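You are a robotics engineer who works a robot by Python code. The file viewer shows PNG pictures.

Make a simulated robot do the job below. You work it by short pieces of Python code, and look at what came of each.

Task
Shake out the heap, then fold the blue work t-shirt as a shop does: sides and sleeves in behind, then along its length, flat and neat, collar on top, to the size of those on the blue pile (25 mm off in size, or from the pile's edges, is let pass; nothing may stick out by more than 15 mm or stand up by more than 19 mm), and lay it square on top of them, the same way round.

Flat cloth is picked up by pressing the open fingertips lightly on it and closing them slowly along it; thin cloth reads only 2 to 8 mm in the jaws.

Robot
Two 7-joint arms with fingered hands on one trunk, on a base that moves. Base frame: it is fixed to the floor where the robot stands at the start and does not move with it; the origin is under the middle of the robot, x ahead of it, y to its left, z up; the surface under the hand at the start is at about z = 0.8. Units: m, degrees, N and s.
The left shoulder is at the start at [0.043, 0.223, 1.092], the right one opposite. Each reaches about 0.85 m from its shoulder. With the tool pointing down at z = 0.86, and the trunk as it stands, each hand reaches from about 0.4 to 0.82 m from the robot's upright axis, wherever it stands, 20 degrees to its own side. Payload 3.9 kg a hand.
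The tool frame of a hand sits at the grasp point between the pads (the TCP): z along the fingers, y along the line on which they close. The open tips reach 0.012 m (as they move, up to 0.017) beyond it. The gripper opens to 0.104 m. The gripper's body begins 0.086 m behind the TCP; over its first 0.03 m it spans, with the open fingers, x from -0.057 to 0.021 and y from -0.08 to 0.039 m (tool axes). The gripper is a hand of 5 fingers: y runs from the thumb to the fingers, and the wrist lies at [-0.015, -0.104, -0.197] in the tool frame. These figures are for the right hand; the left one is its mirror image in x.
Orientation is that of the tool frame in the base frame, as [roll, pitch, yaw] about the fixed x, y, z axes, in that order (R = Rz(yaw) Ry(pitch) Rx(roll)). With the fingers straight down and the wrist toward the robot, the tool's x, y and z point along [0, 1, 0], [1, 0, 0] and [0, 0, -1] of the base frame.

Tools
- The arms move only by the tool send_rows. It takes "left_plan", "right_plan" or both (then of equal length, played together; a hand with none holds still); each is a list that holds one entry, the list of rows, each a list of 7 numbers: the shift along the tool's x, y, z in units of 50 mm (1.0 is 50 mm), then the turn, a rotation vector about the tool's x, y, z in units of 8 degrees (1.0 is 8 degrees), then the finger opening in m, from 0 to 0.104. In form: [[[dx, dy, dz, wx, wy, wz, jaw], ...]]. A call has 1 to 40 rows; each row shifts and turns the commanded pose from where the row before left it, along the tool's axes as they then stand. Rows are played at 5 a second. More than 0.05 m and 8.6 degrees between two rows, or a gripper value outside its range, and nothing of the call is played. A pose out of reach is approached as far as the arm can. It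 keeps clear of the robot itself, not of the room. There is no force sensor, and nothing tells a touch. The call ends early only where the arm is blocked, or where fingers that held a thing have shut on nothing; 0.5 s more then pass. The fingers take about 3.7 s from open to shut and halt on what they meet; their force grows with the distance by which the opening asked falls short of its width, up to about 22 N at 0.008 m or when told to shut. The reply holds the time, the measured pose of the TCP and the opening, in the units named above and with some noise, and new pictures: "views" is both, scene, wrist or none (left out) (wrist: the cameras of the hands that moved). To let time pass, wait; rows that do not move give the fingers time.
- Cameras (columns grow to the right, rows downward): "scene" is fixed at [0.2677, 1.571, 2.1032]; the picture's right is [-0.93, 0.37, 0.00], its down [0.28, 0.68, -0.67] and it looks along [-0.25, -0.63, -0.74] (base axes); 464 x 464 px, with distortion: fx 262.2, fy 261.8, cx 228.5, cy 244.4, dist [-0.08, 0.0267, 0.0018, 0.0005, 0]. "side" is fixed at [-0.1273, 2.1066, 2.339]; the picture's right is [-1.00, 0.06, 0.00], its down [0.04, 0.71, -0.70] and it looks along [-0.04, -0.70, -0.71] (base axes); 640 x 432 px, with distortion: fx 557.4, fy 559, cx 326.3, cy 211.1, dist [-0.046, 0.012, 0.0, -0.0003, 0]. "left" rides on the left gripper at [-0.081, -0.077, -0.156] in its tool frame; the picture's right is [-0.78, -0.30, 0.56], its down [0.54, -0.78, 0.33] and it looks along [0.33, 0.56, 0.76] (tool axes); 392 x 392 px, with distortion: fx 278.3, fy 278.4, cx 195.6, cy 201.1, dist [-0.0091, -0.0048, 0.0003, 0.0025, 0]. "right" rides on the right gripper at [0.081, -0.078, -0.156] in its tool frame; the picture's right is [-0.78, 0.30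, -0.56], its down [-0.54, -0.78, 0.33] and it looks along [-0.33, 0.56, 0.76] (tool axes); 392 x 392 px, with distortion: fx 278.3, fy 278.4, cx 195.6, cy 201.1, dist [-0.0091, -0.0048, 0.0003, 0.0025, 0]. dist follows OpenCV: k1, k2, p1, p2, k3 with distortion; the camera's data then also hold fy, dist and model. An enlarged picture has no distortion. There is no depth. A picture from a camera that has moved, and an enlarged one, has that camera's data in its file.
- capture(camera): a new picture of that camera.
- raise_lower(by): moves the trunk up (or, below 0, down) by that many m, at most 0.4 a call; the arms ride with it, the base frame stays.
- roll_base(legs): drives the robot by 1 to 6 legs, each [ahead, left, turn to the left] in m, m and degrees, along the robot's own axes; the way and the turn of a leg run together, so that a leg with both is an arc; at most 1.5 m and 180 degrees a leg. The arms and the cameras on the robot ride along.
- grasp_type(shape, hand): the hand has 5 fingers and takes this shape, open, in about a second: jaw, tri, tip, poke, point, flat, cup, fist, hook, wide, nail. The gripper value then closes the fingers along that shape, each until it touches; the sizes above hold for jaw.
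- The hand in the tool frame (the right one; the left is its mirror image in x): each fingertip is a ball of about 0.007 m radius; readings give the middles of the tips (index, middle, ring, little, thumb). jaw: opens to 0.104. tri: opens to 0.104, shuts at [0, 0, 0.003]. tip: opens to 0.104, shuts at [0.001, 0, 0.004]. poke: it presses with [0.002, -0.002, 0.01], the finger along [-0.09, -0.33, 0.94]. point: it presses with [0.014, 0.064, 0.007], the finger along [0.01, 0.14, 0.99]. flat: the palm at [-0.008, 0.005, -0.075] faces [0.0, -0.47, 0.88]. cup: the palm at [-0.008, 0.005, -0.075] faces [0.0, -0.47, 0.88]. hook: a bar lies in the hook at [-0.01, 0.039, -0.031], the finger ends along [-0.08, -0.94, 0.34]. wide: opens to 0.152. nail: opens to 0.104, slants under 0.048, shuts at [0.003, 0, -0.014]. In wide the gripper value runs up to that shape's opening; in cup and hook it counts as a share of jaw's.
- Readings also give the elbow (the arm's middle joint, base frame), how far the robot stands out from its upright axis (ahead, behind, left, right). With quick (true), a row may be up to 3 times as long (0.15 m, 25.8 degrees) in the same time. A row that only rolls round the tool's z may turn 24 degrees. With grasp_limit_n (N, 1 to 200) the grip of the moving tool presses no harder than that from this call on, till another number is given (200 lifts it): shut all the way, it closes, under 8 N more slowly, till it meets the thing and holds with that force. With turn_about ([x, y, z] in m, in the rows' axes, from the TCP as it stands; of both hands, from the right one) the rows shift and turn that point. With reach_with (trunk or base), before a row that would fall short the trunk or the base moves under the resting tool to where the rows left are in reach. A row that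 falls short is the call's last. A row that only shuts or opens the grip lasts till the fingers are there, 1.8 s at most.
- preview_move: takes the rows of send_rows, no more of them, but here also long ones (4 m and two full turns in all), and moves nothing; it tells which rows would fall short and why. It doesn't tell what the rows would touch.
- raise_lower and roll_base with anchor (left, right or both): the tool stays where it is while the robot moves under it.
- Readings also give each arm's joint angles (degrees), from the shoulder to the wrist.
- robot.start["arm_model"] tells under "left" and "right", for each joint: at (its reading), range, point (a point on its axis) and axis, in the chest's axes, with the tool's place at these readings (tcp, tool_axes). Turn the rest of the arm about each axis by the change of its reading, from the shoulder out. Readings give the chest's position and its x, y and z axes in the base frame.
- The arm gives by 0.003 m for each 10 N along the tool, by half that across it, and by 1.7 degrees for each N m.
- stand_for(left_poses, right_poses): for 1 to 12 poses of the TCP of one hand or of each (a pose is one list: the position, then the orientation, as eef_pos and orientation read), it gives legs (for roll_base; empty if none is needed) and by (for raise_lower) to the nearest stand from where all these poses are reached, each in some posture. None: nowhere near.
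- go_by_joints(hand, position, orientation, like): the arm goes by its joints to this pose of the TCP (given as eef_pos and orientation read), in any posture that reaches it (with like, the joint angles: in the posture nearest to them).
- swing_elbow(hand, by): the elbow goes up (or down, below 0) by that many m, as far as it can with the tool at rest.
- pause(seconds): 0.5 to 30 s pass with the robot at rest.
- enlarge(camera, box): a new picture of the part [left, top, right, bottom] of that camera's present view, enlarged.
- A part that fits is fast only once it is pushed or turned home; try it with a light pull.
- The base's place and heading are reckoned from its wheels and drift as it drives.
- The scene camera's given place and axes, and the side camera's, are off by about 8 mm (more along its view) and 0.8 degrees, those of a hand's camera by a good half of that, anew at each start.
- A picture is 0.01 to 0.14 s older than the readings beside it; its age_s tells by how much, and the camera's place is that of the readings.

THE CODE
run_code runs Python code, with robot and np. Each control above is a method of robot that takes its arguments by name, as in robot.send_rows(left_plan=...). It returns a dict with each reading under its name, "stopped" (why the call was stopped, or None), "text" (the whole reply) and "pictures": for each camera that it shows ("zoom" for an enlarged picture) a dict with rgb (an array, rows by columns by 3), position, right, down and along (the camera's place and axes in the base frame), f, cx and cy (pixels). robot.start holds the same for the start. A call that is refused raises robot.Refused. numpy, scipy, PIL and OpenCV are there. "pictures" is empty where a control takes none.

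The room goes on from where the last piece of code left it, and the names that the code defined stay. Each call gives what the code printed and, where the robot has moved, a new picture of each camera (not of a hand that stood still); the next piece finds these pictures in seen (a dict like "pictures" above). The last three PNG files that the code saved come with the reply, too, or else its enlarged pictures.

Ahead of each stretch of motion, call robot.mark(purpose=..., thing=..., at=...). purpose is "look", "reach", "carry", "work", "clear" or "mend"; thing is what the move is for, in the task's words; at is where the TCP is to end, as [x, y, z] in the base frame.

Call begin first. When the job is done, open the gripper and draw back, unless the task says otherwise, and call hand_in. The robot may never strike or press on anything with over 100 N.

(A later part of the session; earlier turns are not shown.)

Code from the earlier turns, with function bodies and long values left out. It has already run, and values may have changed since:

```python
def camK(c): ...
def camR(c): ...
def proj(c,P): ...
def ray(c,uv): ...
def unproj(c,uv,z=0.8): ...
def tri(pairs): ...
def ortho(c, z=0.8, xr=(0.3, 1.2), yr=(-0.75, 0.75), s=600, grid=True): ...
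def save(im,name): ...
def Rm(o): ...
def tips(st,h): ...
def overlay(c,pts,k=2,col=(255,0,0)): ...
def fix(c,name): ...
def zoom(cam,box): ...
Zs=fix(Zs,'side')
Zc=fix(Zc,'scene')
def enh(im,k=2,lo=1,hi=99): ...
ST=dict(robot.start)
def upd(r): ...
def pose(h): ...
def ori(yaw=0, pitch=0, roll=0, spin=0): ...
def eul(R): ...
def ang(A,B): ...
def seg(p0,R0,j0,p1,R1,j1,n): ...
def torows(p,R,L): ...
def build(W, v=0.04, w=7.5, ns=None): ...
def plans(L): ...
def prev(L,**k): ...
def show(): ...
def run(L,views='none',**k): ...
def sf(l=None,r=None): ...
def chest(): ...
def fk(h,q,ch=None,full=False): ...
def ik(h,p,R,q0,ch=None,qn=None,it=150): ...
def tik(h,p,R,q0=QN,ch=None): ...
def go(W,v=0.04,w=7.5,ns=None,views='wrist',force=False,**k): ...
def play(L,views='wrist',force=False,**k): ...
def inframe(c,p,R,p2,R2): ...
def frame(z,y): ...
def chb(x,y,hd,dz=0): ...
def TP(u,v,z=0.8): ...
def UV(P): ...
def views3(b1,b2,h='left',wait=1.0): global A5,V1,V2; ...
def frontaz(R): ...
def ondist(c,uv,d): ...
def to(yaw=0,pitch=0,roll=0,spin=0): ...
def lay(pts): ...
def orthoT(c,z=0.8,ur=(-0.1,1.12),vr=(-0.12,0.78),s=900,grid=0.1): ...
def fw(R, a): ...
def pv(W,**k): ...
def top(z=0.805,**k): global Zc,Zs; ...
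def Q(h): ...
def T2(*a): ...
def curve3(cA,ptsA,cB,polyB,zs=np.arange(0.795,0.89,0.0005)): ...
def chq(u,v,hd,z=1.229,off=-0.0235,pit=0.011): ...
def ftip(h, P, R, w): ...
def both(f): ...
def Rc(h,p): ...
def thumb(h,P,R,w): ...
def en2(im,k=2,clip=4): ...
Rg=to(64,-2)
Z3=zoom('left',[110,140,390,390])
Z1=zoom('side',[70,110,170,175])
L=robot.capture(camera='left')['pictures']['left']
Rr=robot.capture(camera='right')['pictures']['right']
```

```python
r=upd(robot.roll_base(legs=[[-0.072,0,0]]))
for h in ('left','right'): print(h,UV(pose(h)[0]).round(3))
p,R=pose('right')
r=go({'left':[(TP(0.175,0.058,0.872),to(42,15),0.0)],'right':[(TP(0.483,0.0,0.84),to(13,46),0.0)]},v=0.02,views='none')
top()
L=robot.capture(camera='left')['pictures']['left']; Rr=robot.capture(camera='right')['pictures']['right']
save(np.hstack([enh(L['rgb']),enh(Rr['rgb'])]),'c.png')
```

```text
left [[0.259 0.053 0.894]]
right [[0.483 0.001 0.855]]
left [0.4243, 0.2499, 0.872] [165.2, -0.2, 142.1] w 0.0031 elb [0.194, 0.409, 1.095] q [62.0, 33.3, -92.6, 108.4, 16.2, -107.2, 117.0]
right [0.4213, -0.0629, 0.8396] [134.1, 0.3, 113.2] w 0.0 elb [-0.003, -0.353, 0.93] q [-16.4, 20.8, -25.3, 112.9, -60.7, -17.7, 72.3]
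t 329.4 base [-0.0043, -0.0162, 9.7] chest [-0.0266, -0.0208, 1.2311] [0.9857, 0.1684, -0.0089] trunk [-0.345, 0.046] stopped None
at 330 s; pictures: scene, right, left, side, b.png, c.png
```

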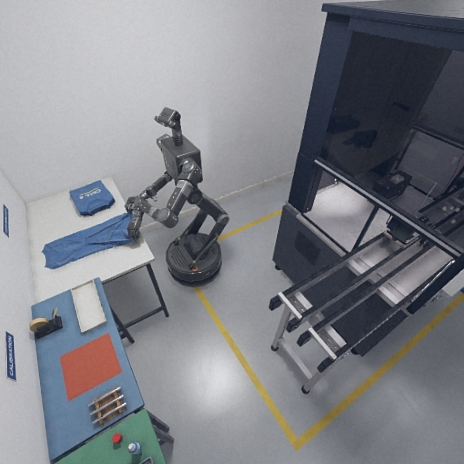

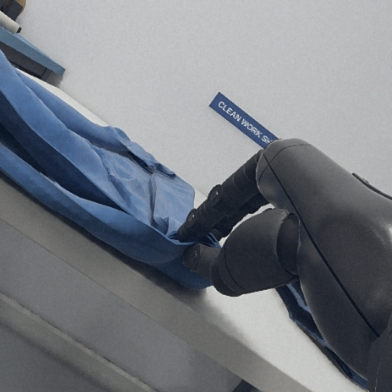

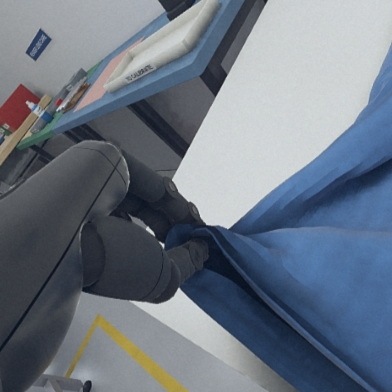

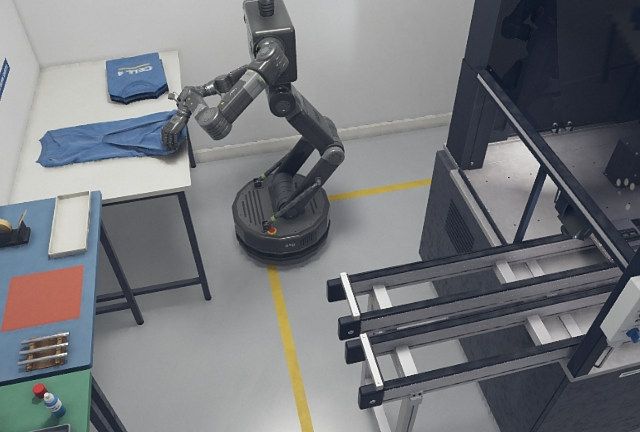

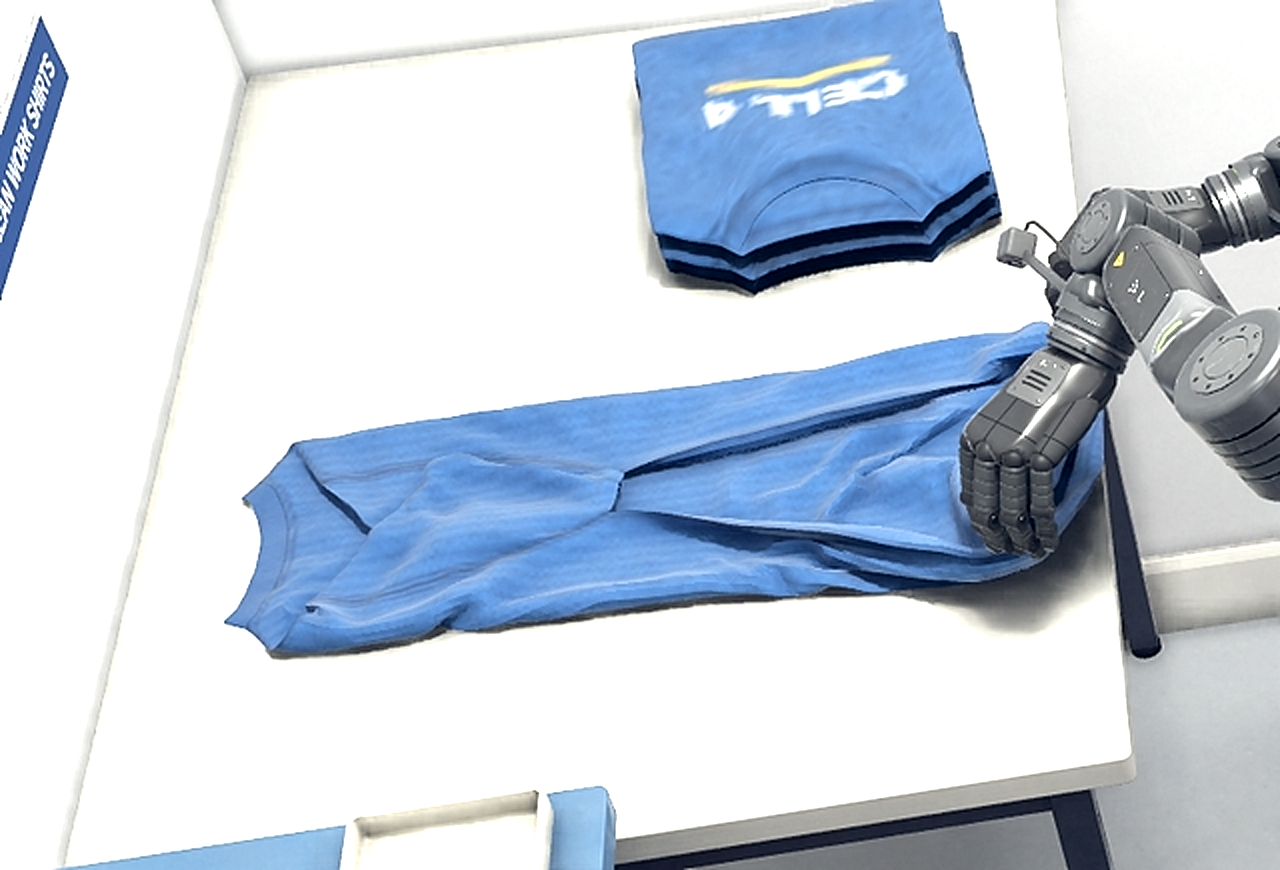

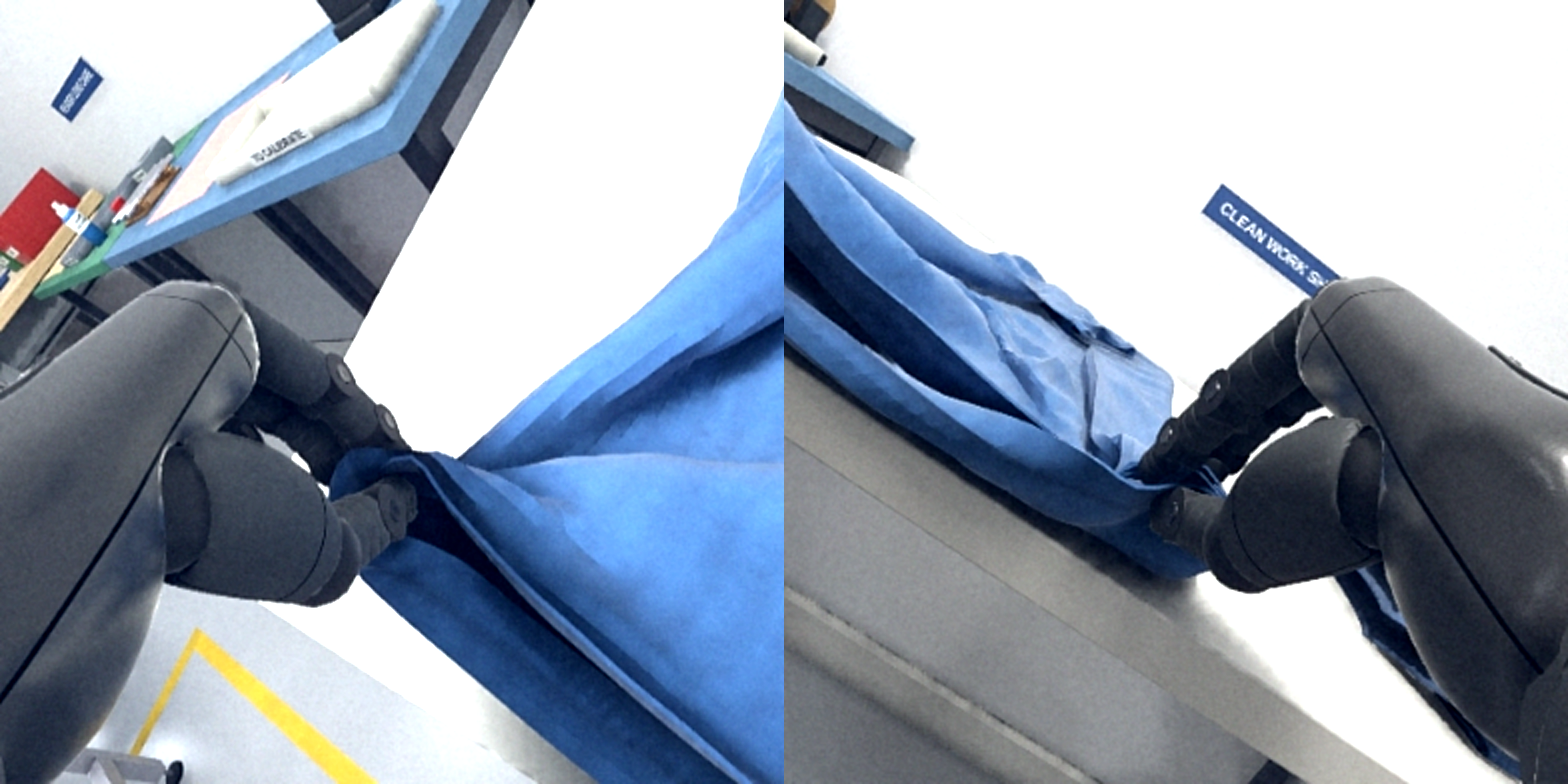

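```python
save(np.hstack([orthoT(Zs,0.81,ur=(0,0.8),vr=(-0.1,0.72),s=850),orthoT(Zc,0.81,ur=(0,0.8),vr=(-0.1,0.72),s=850)]),'a.png')
Z4=zoom('right',[40,120,240,320]); Z1=zoom('side',[100,95,200,165])
save(enh(Z4['rgb']),'b.png'); save(enh(Z1['rgb']),'c.png')
```

```text
at 330 s; pictures: a.png, b.png, c.png
```

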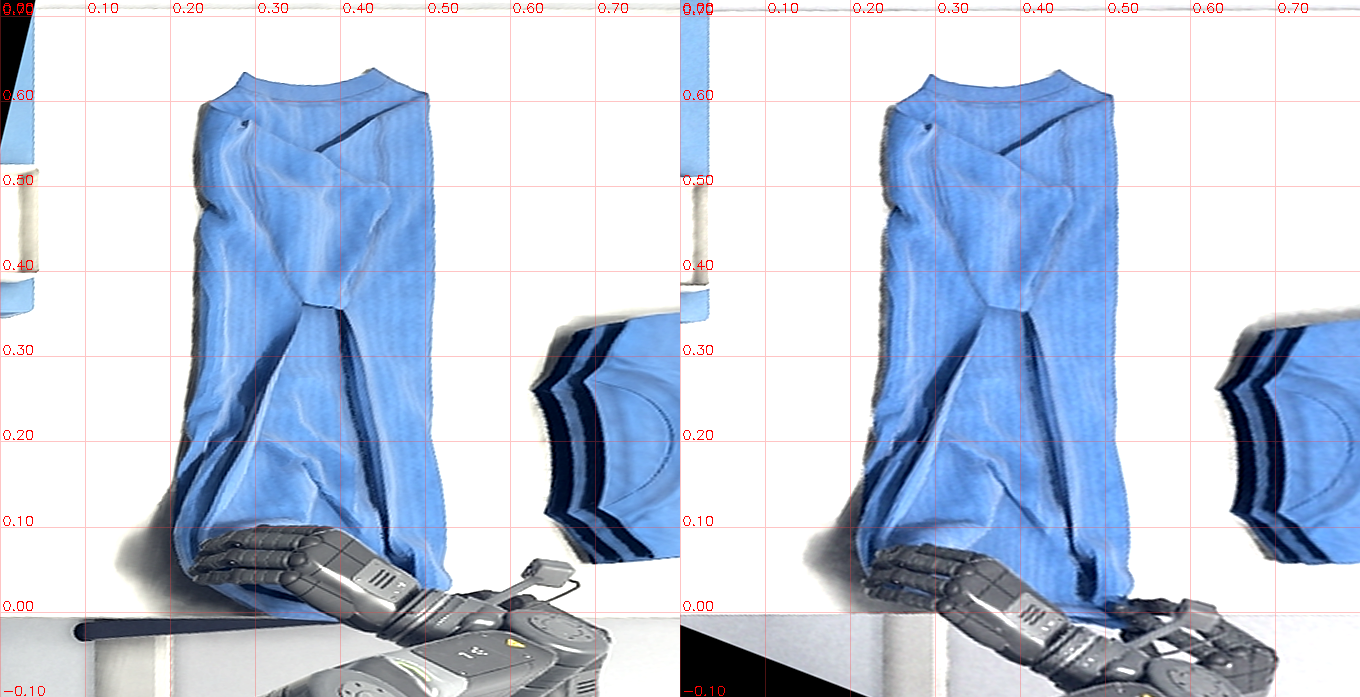

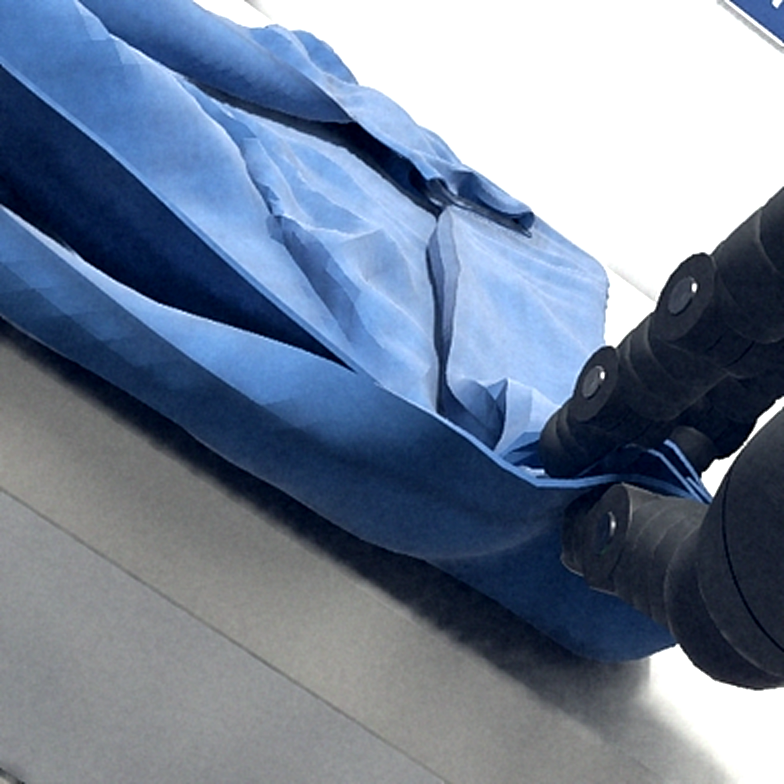

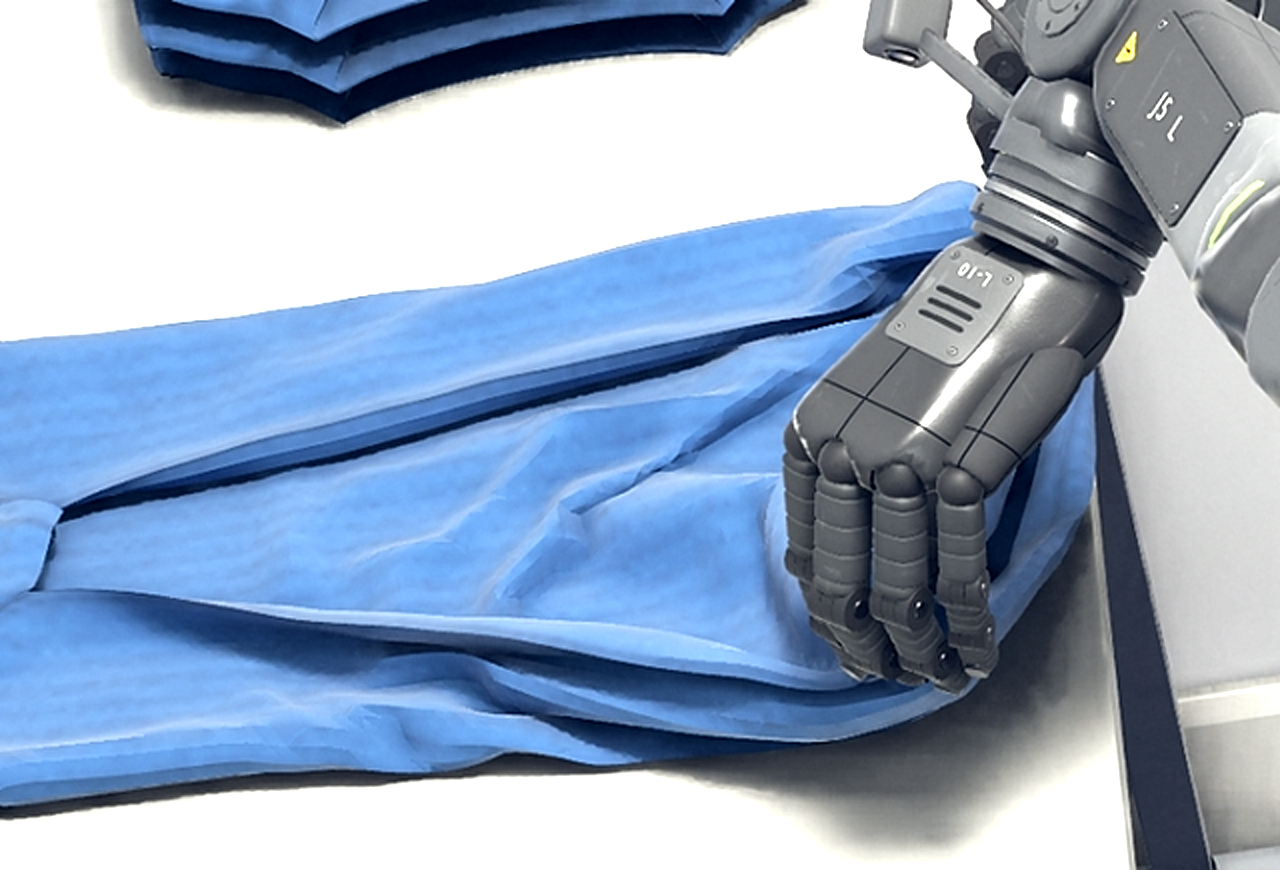

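```python
robot.mark(purpose='mend',thing='left side of the blue work t-shirt (fold it in again)',at=list(map(float,TP(0.305,0.01,0.838))))
W={'left':[(TP(0.198,0.047,0.876),to(22,28),0.0),(TP(0.243,0.027,0.878),to(-5,33),0.0),(TP(0.28,0.015,0.86),to(-28,30),0.0),(TP(0.302,0.01,0.84),to(-45,25),0.0)],
   'right':[(TP(0.481,0.0,0.824),to(10,52),0.0),None,None,None]}
r=go(W,v=0.02,views='none')
top()
L=robot.capture(camera='left')['pictures']['left']; Rr=robot.capture(camera='right')['pictures']['right']
save(np.hstack([enh(L['rgb']),enh(Rr['rgb'])]),'c.png')
save(np.hstack([orthoT(Zs,0.81,ur=(0,0.8),vr=(-0.1,0.72),s=850),orthoT(Zc,0.81,ur=(0,0.8),vr=(-0.1,0.72),s=850)]),'a.png')
```

```text
left [0.3986, 0.1168, 0.8394] [154.7, -0.1, 55.0] w 0.0029 elb [0.169, 0.459, 1.152] q [74.3, 44.2, -123.0, 112.2, -33.6, -32.3, 110.6]
right [0.4204, -0.0609, 0.8242] [128.0, -0.2, 110.1] w 0.0 elb [-0.004, -0.346, 0.927] q [-16.1, 19.7, -28.6, 105.7, -99.5, -22.7, 110.1]
t 332.9 base [-0.0043, -0.0162, 9.7] chest [-0.0267, -0.0205, 1.2309] [0.9857, 0.1684, -0.0089] trunk [-0.345, 0.046] stopped None
at 333 s; pictures: scene, right, left, side, b.png, c.png, a.png
```

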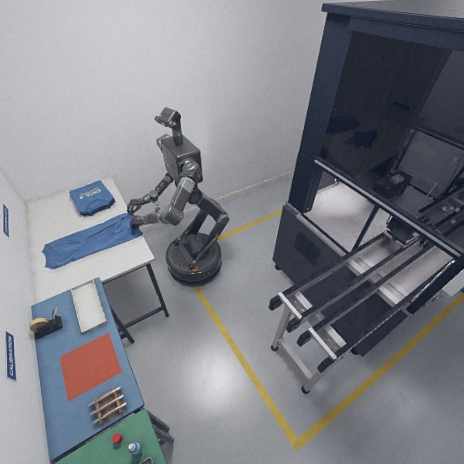

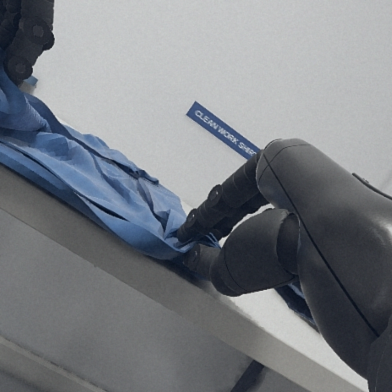

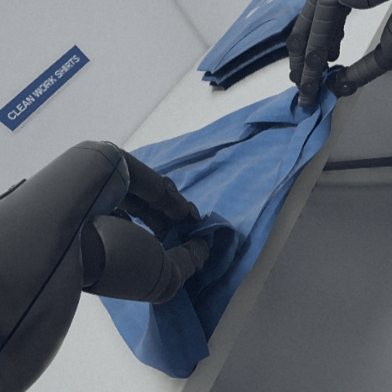

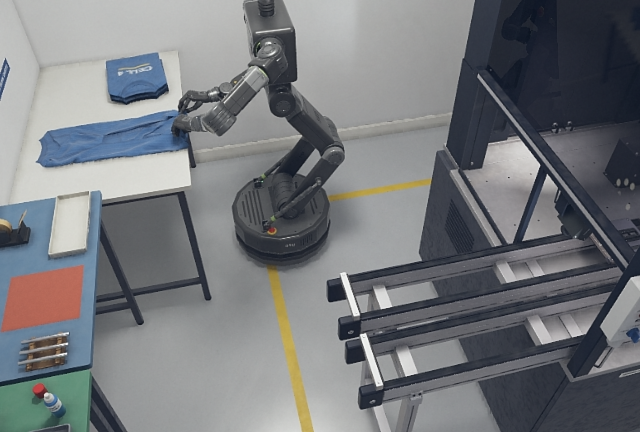

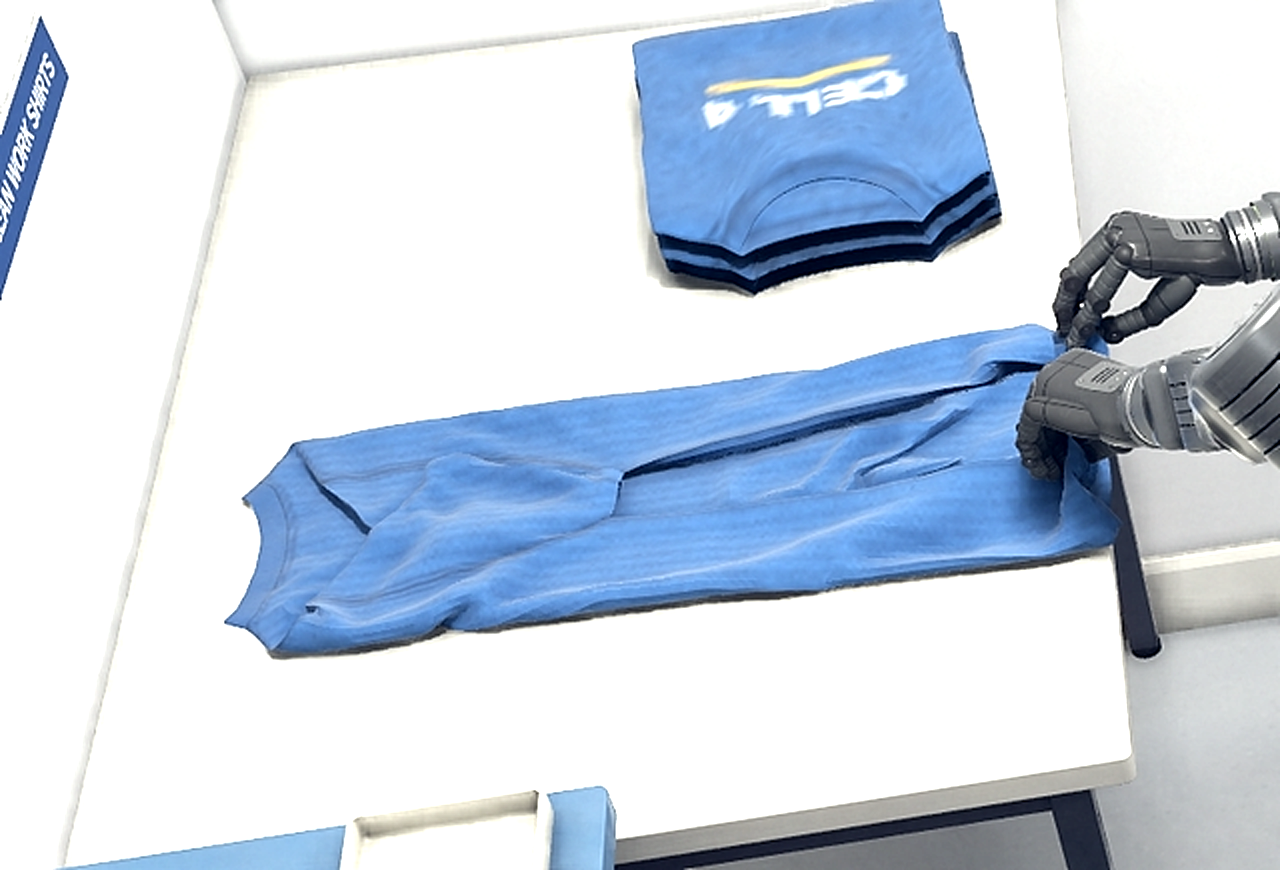

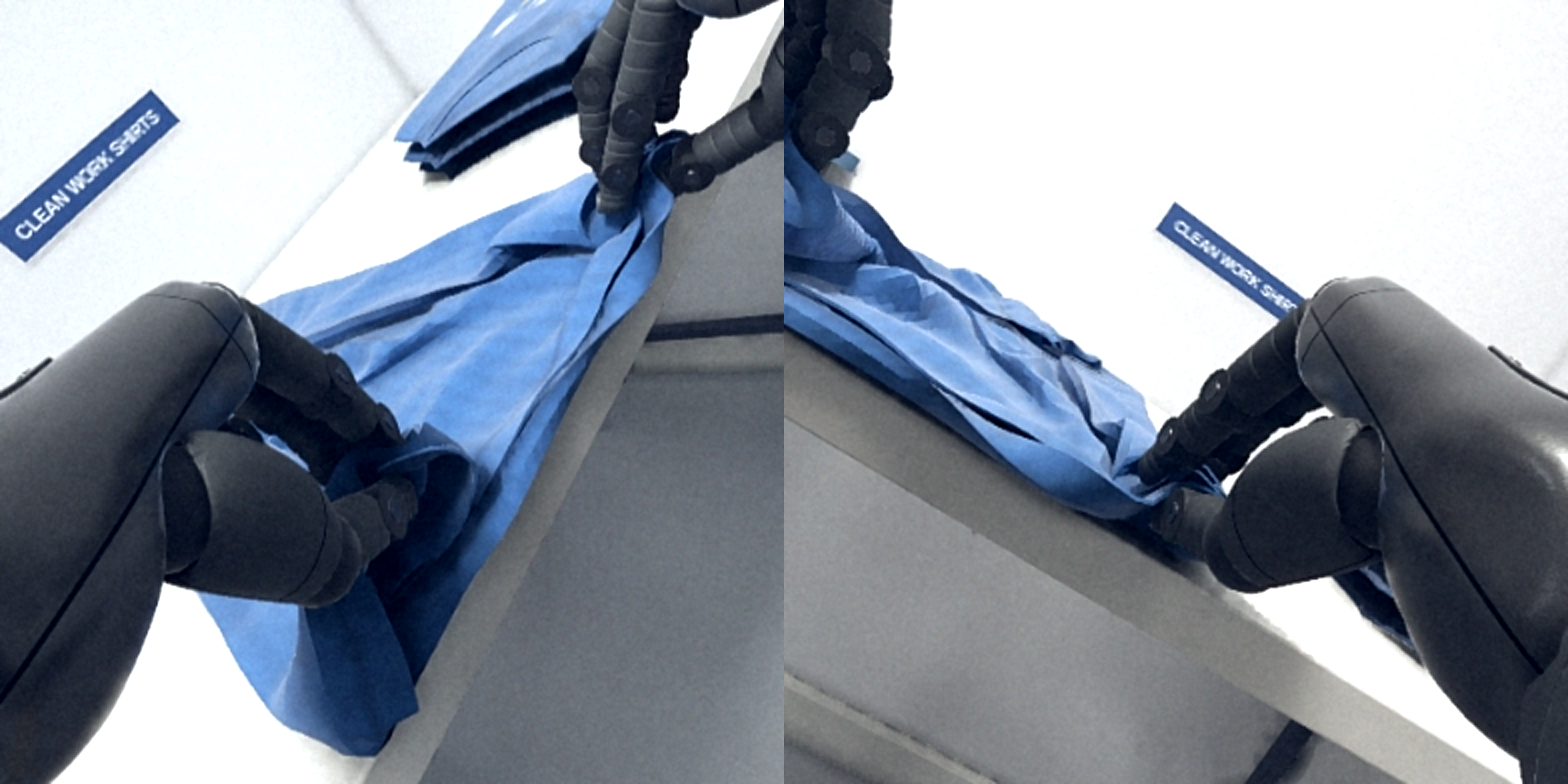

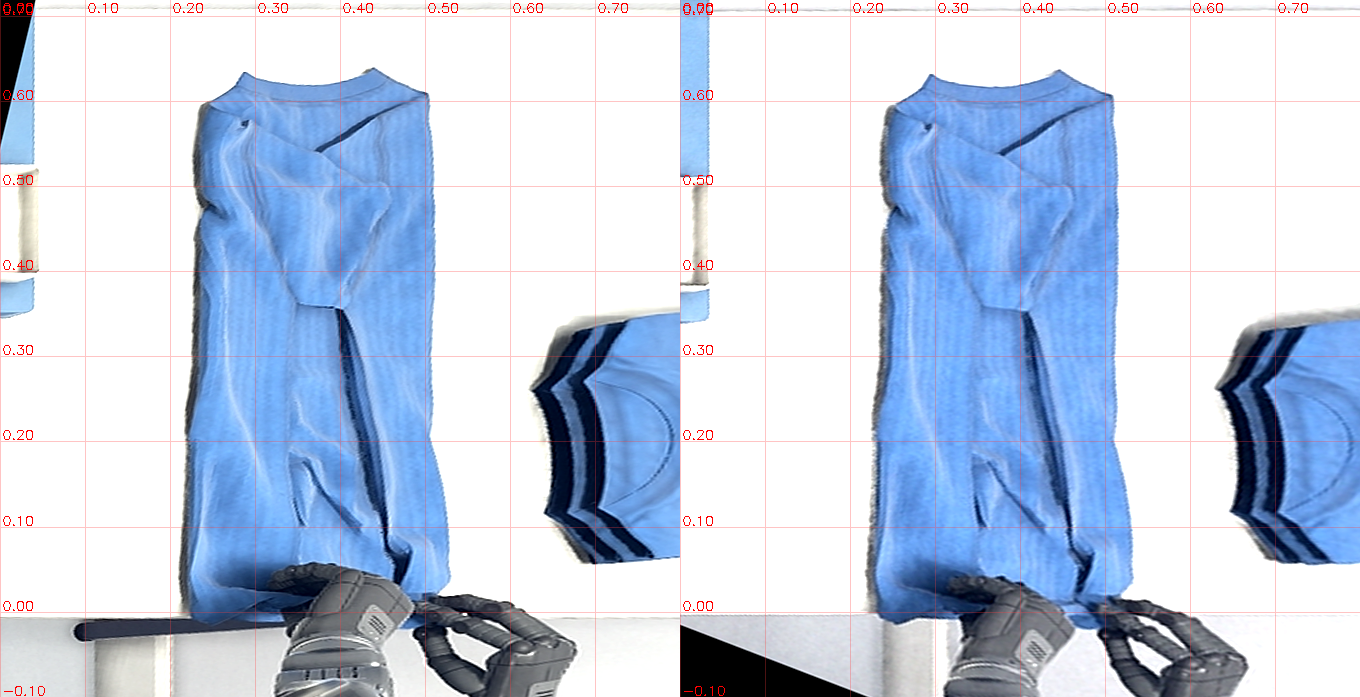

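```python
W={'left':[(TP(0.335,0.004,0.832),to(-45,32),0.0),(TP(0.337,0.0,0.828),to(-40,38),0.016),(TP(0.33,-0.04,0.826),to(-30,42),0.03),(TP(0.29,-0.06,0.87),to(-25,40),0.05)]}
r=go(W,v=[0.015,0.02,0.015,0.03],ns=[None,5,None,None],views='none')
top()
L=robot.capture(camera='left')['pictures']['left']; Rr=robot.capture(camera='right')['pictures']['right']
save(np.hstack([enh(L['rgb']),enh(Rr['rgb'])]),'c.png')
save(np.hstack([orthoT(Zs,0.81,ur=(0,0.8),vr=(-0.1,0.72),s=850),orthoT(Zc,0.81,ur=(0,0.8),vr=(-0.1,0.72),s=850)]),'a.png')
```

```text
left [0.3282, 0.1147, 0.8705] [139.9, -0.2, 75.2] w 0.0476 elb [0.113, 0.46, 1.074] q [51.3, 46.9, -115.5, 126.9, -50.8, -70.1, 106.6]
right [0.4198, -0.0609, 0.8244] [127.9, -0.2, 110.1] w 0.0 elb [-0.004, -0.346, 0.927] q [-16.2, 19.6, -28.5, 105.8, -99.4, -22.6, 109.8]
t 337.2 base [-0.0043, -0.0162, 9.7] chest [-0.0275, -0.0205, 1.2303] [0.9857, 0.1684, -0.0085] trunk [-0.345, 0.046] stopped None
at 337 s; pictures: scene, left, side, b.png, c.png, a.png
```

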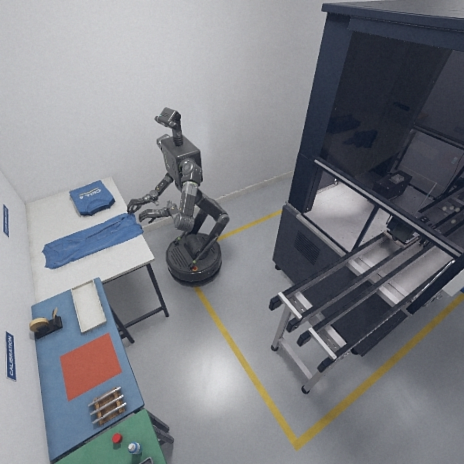

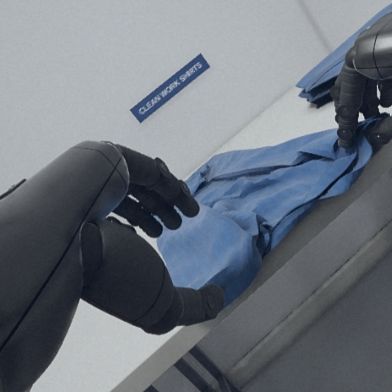

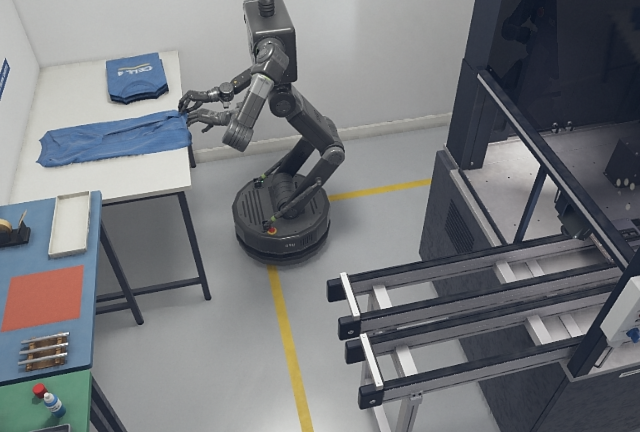

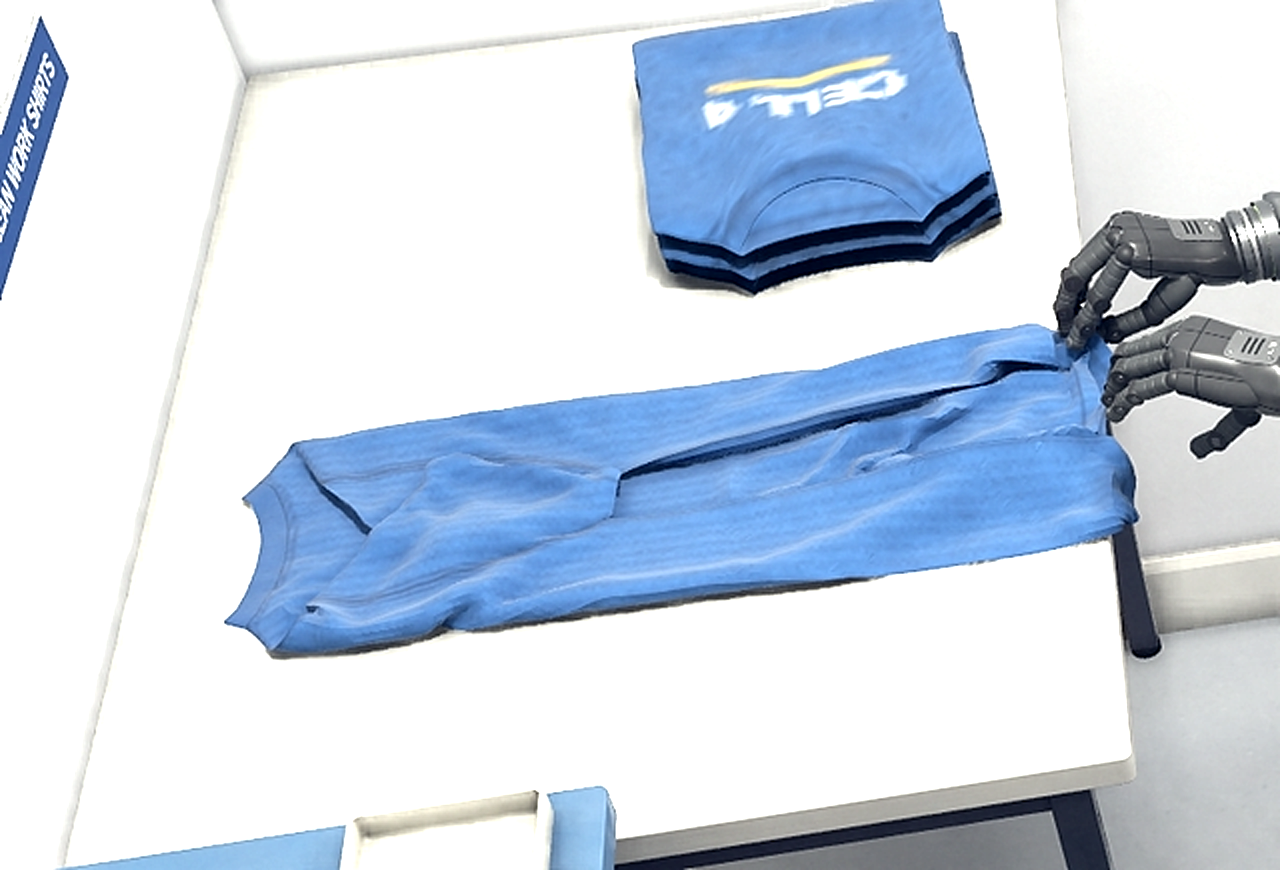

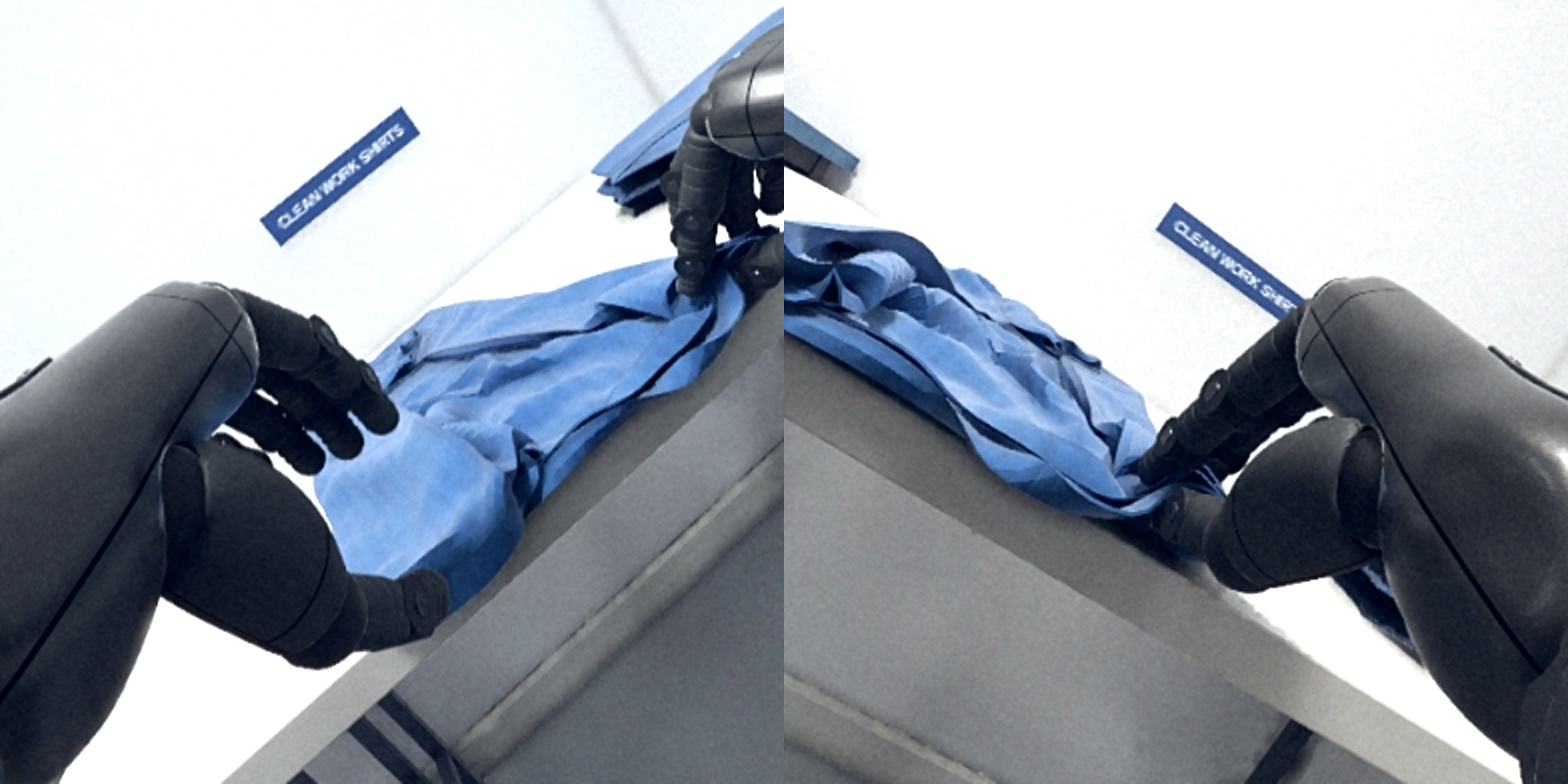

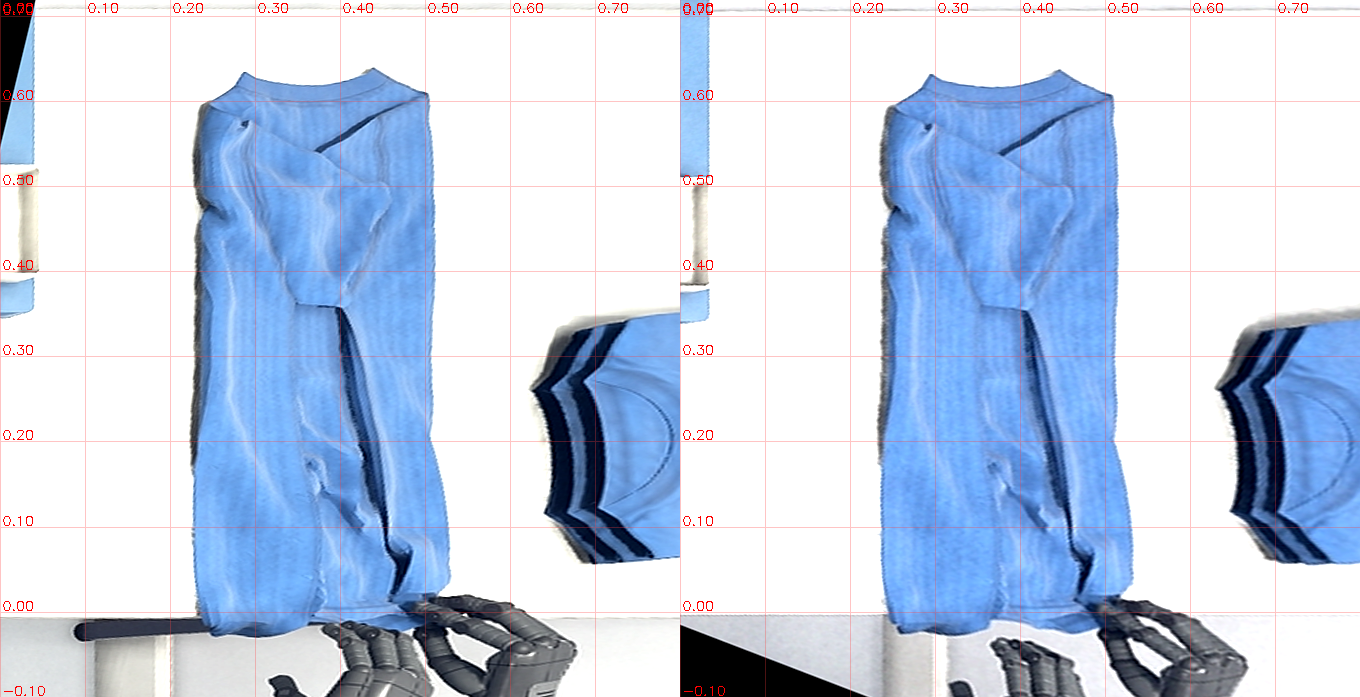

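```python
Z4=zoom('right',[0,80,130,210]); Z3=zoom('left',[270,80,392,202]); Z1=zoom('side',[145,95,205,145]); Z2=zoom('scene',[115,205,150,245])
save(np.hstack([enh(Z4['rgb']),enh(Z3['rgb'])]),'a.png'); save(enh(Z1['rgb']),'b.png'); save(enh(Z2['rgb']),'c.png')
```

```text
at 337 s; pictures: a.png, b.png, c.png
```

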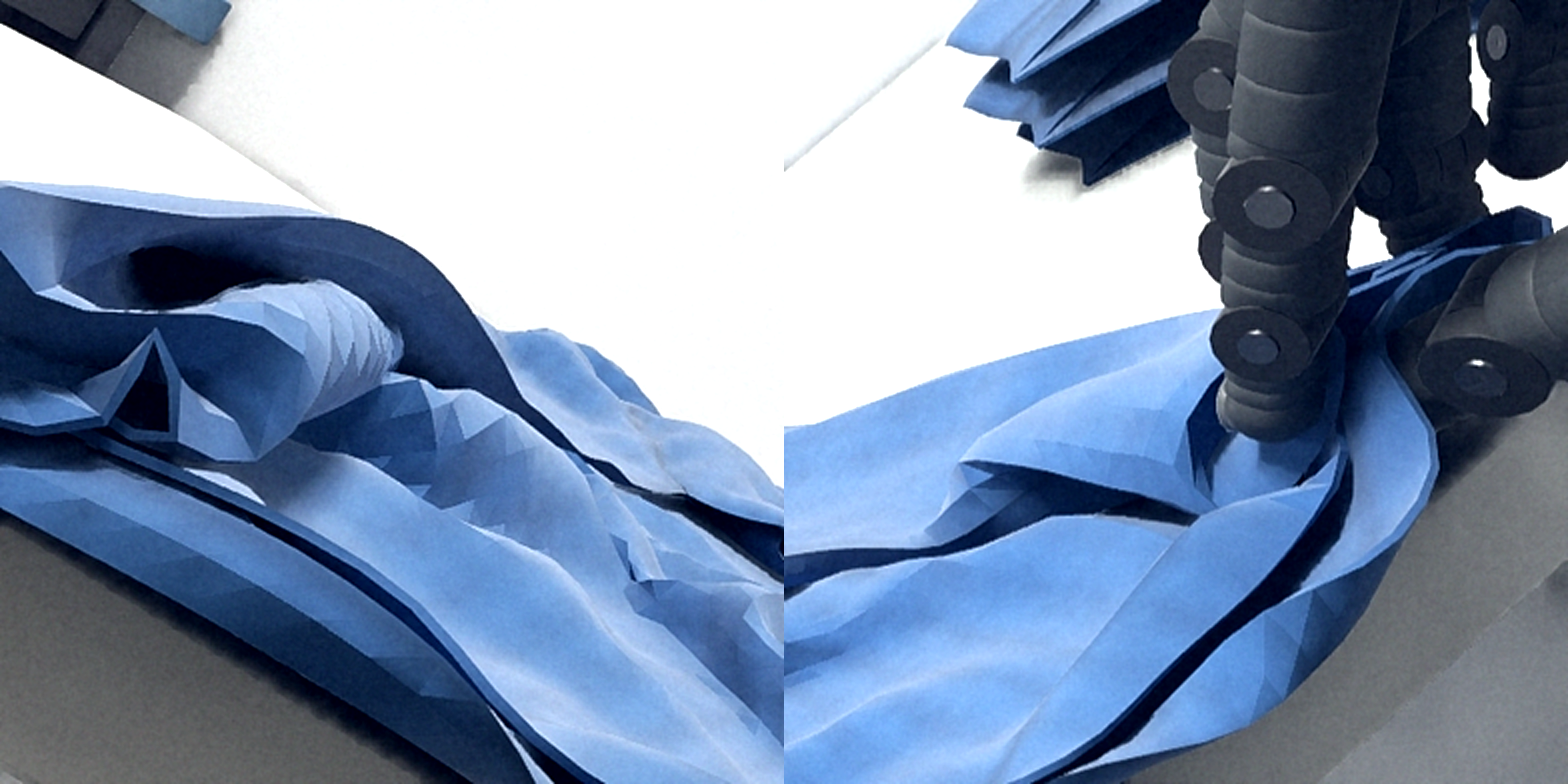

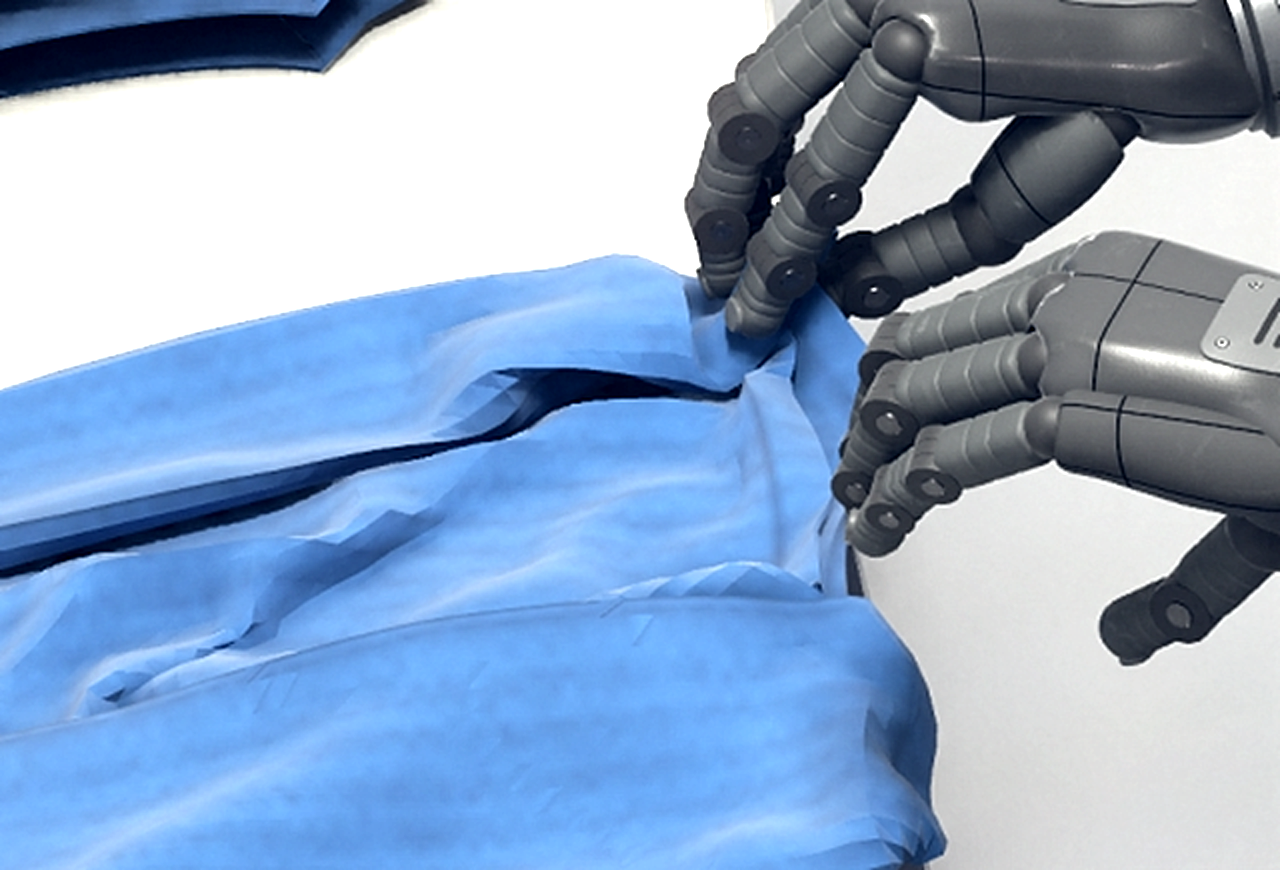

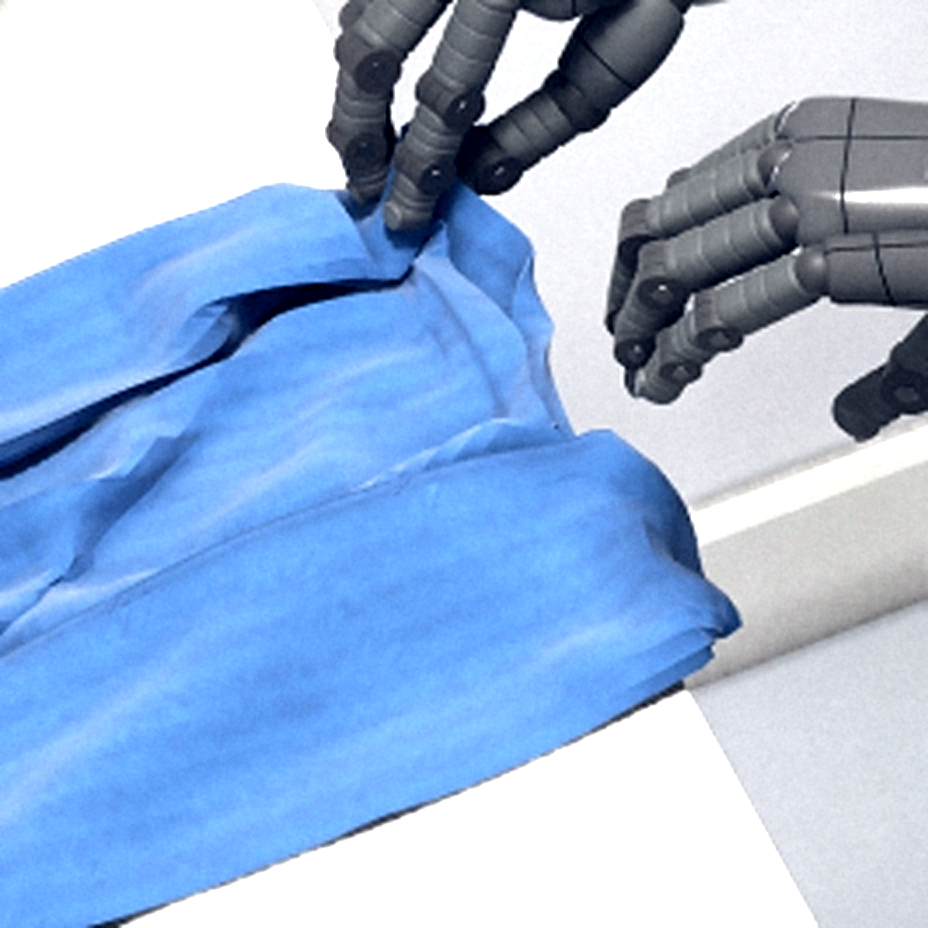

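```python
robot.mark(purpose='mend',thing='right hem corner of the blue work t-shirt',at=list(map(float,TP(0.49,-0.05,0.88))))
W={'right':[(TP(0.483,-0.008,0.815),to(10,56),0.0),(TP(0.483,-0.012,0.812),to(10,56),0.018),(TP(0.487,-0.05,0.812),to(10,54),0.03),(TP(0.49,-0.06,0.87),to(15,42),0.045)]}
r=go(W,v=[0.015,0.02,0.015,0.03],ns=[None,5,None,None],views='none')
top()
Z4=zoom('right',[90,150,330,390]); Z3=zoom('left',[240,80,392,232]); Z1=zoom('side',[145,95,205,145])
save(np.hstack([enh(Z4['rgb']),enh(Z3['rgb'])]),'c.png'); save(enh(Z1['rgb']),'b.png')
save(np.hstack([orthoT(Zs,0.81,ur=(0,0.8),vr=(-0.1,0.72),s=850),orthoT(Zc,0.81,ur=(0,0.8),vr=(-0.1,0.72),s=850)]),'a.png')
```

```text
left [0.3282, 0.1148, 0.87] [139.9, -0.2, 75.2] w 0.0476 elb [0.112, 0.459, 1.074] q [51.2, 46.9, -115.5, 126.7, -50.9, -70.0, 106.8]
right [0.3649, -0.0811, 0.869] [137.9, 0.0, 115.2] w 0.0428 elb [-0.013, -0.415, 0.965] q [-22.3, 32.4, -29.5, 126.9, -51.6, -27.6, 67.9]
t 341.2 base [-0.0043, -0.0162, 9.7] chest [-0.0277, -0.0208, 1.2308] [0.9857, 0.1684, -0.0081] trunk [-0.345, 0.046] stopped None
at 341 s; pictures: scene, right, side, c.png, b.png, a.png
```

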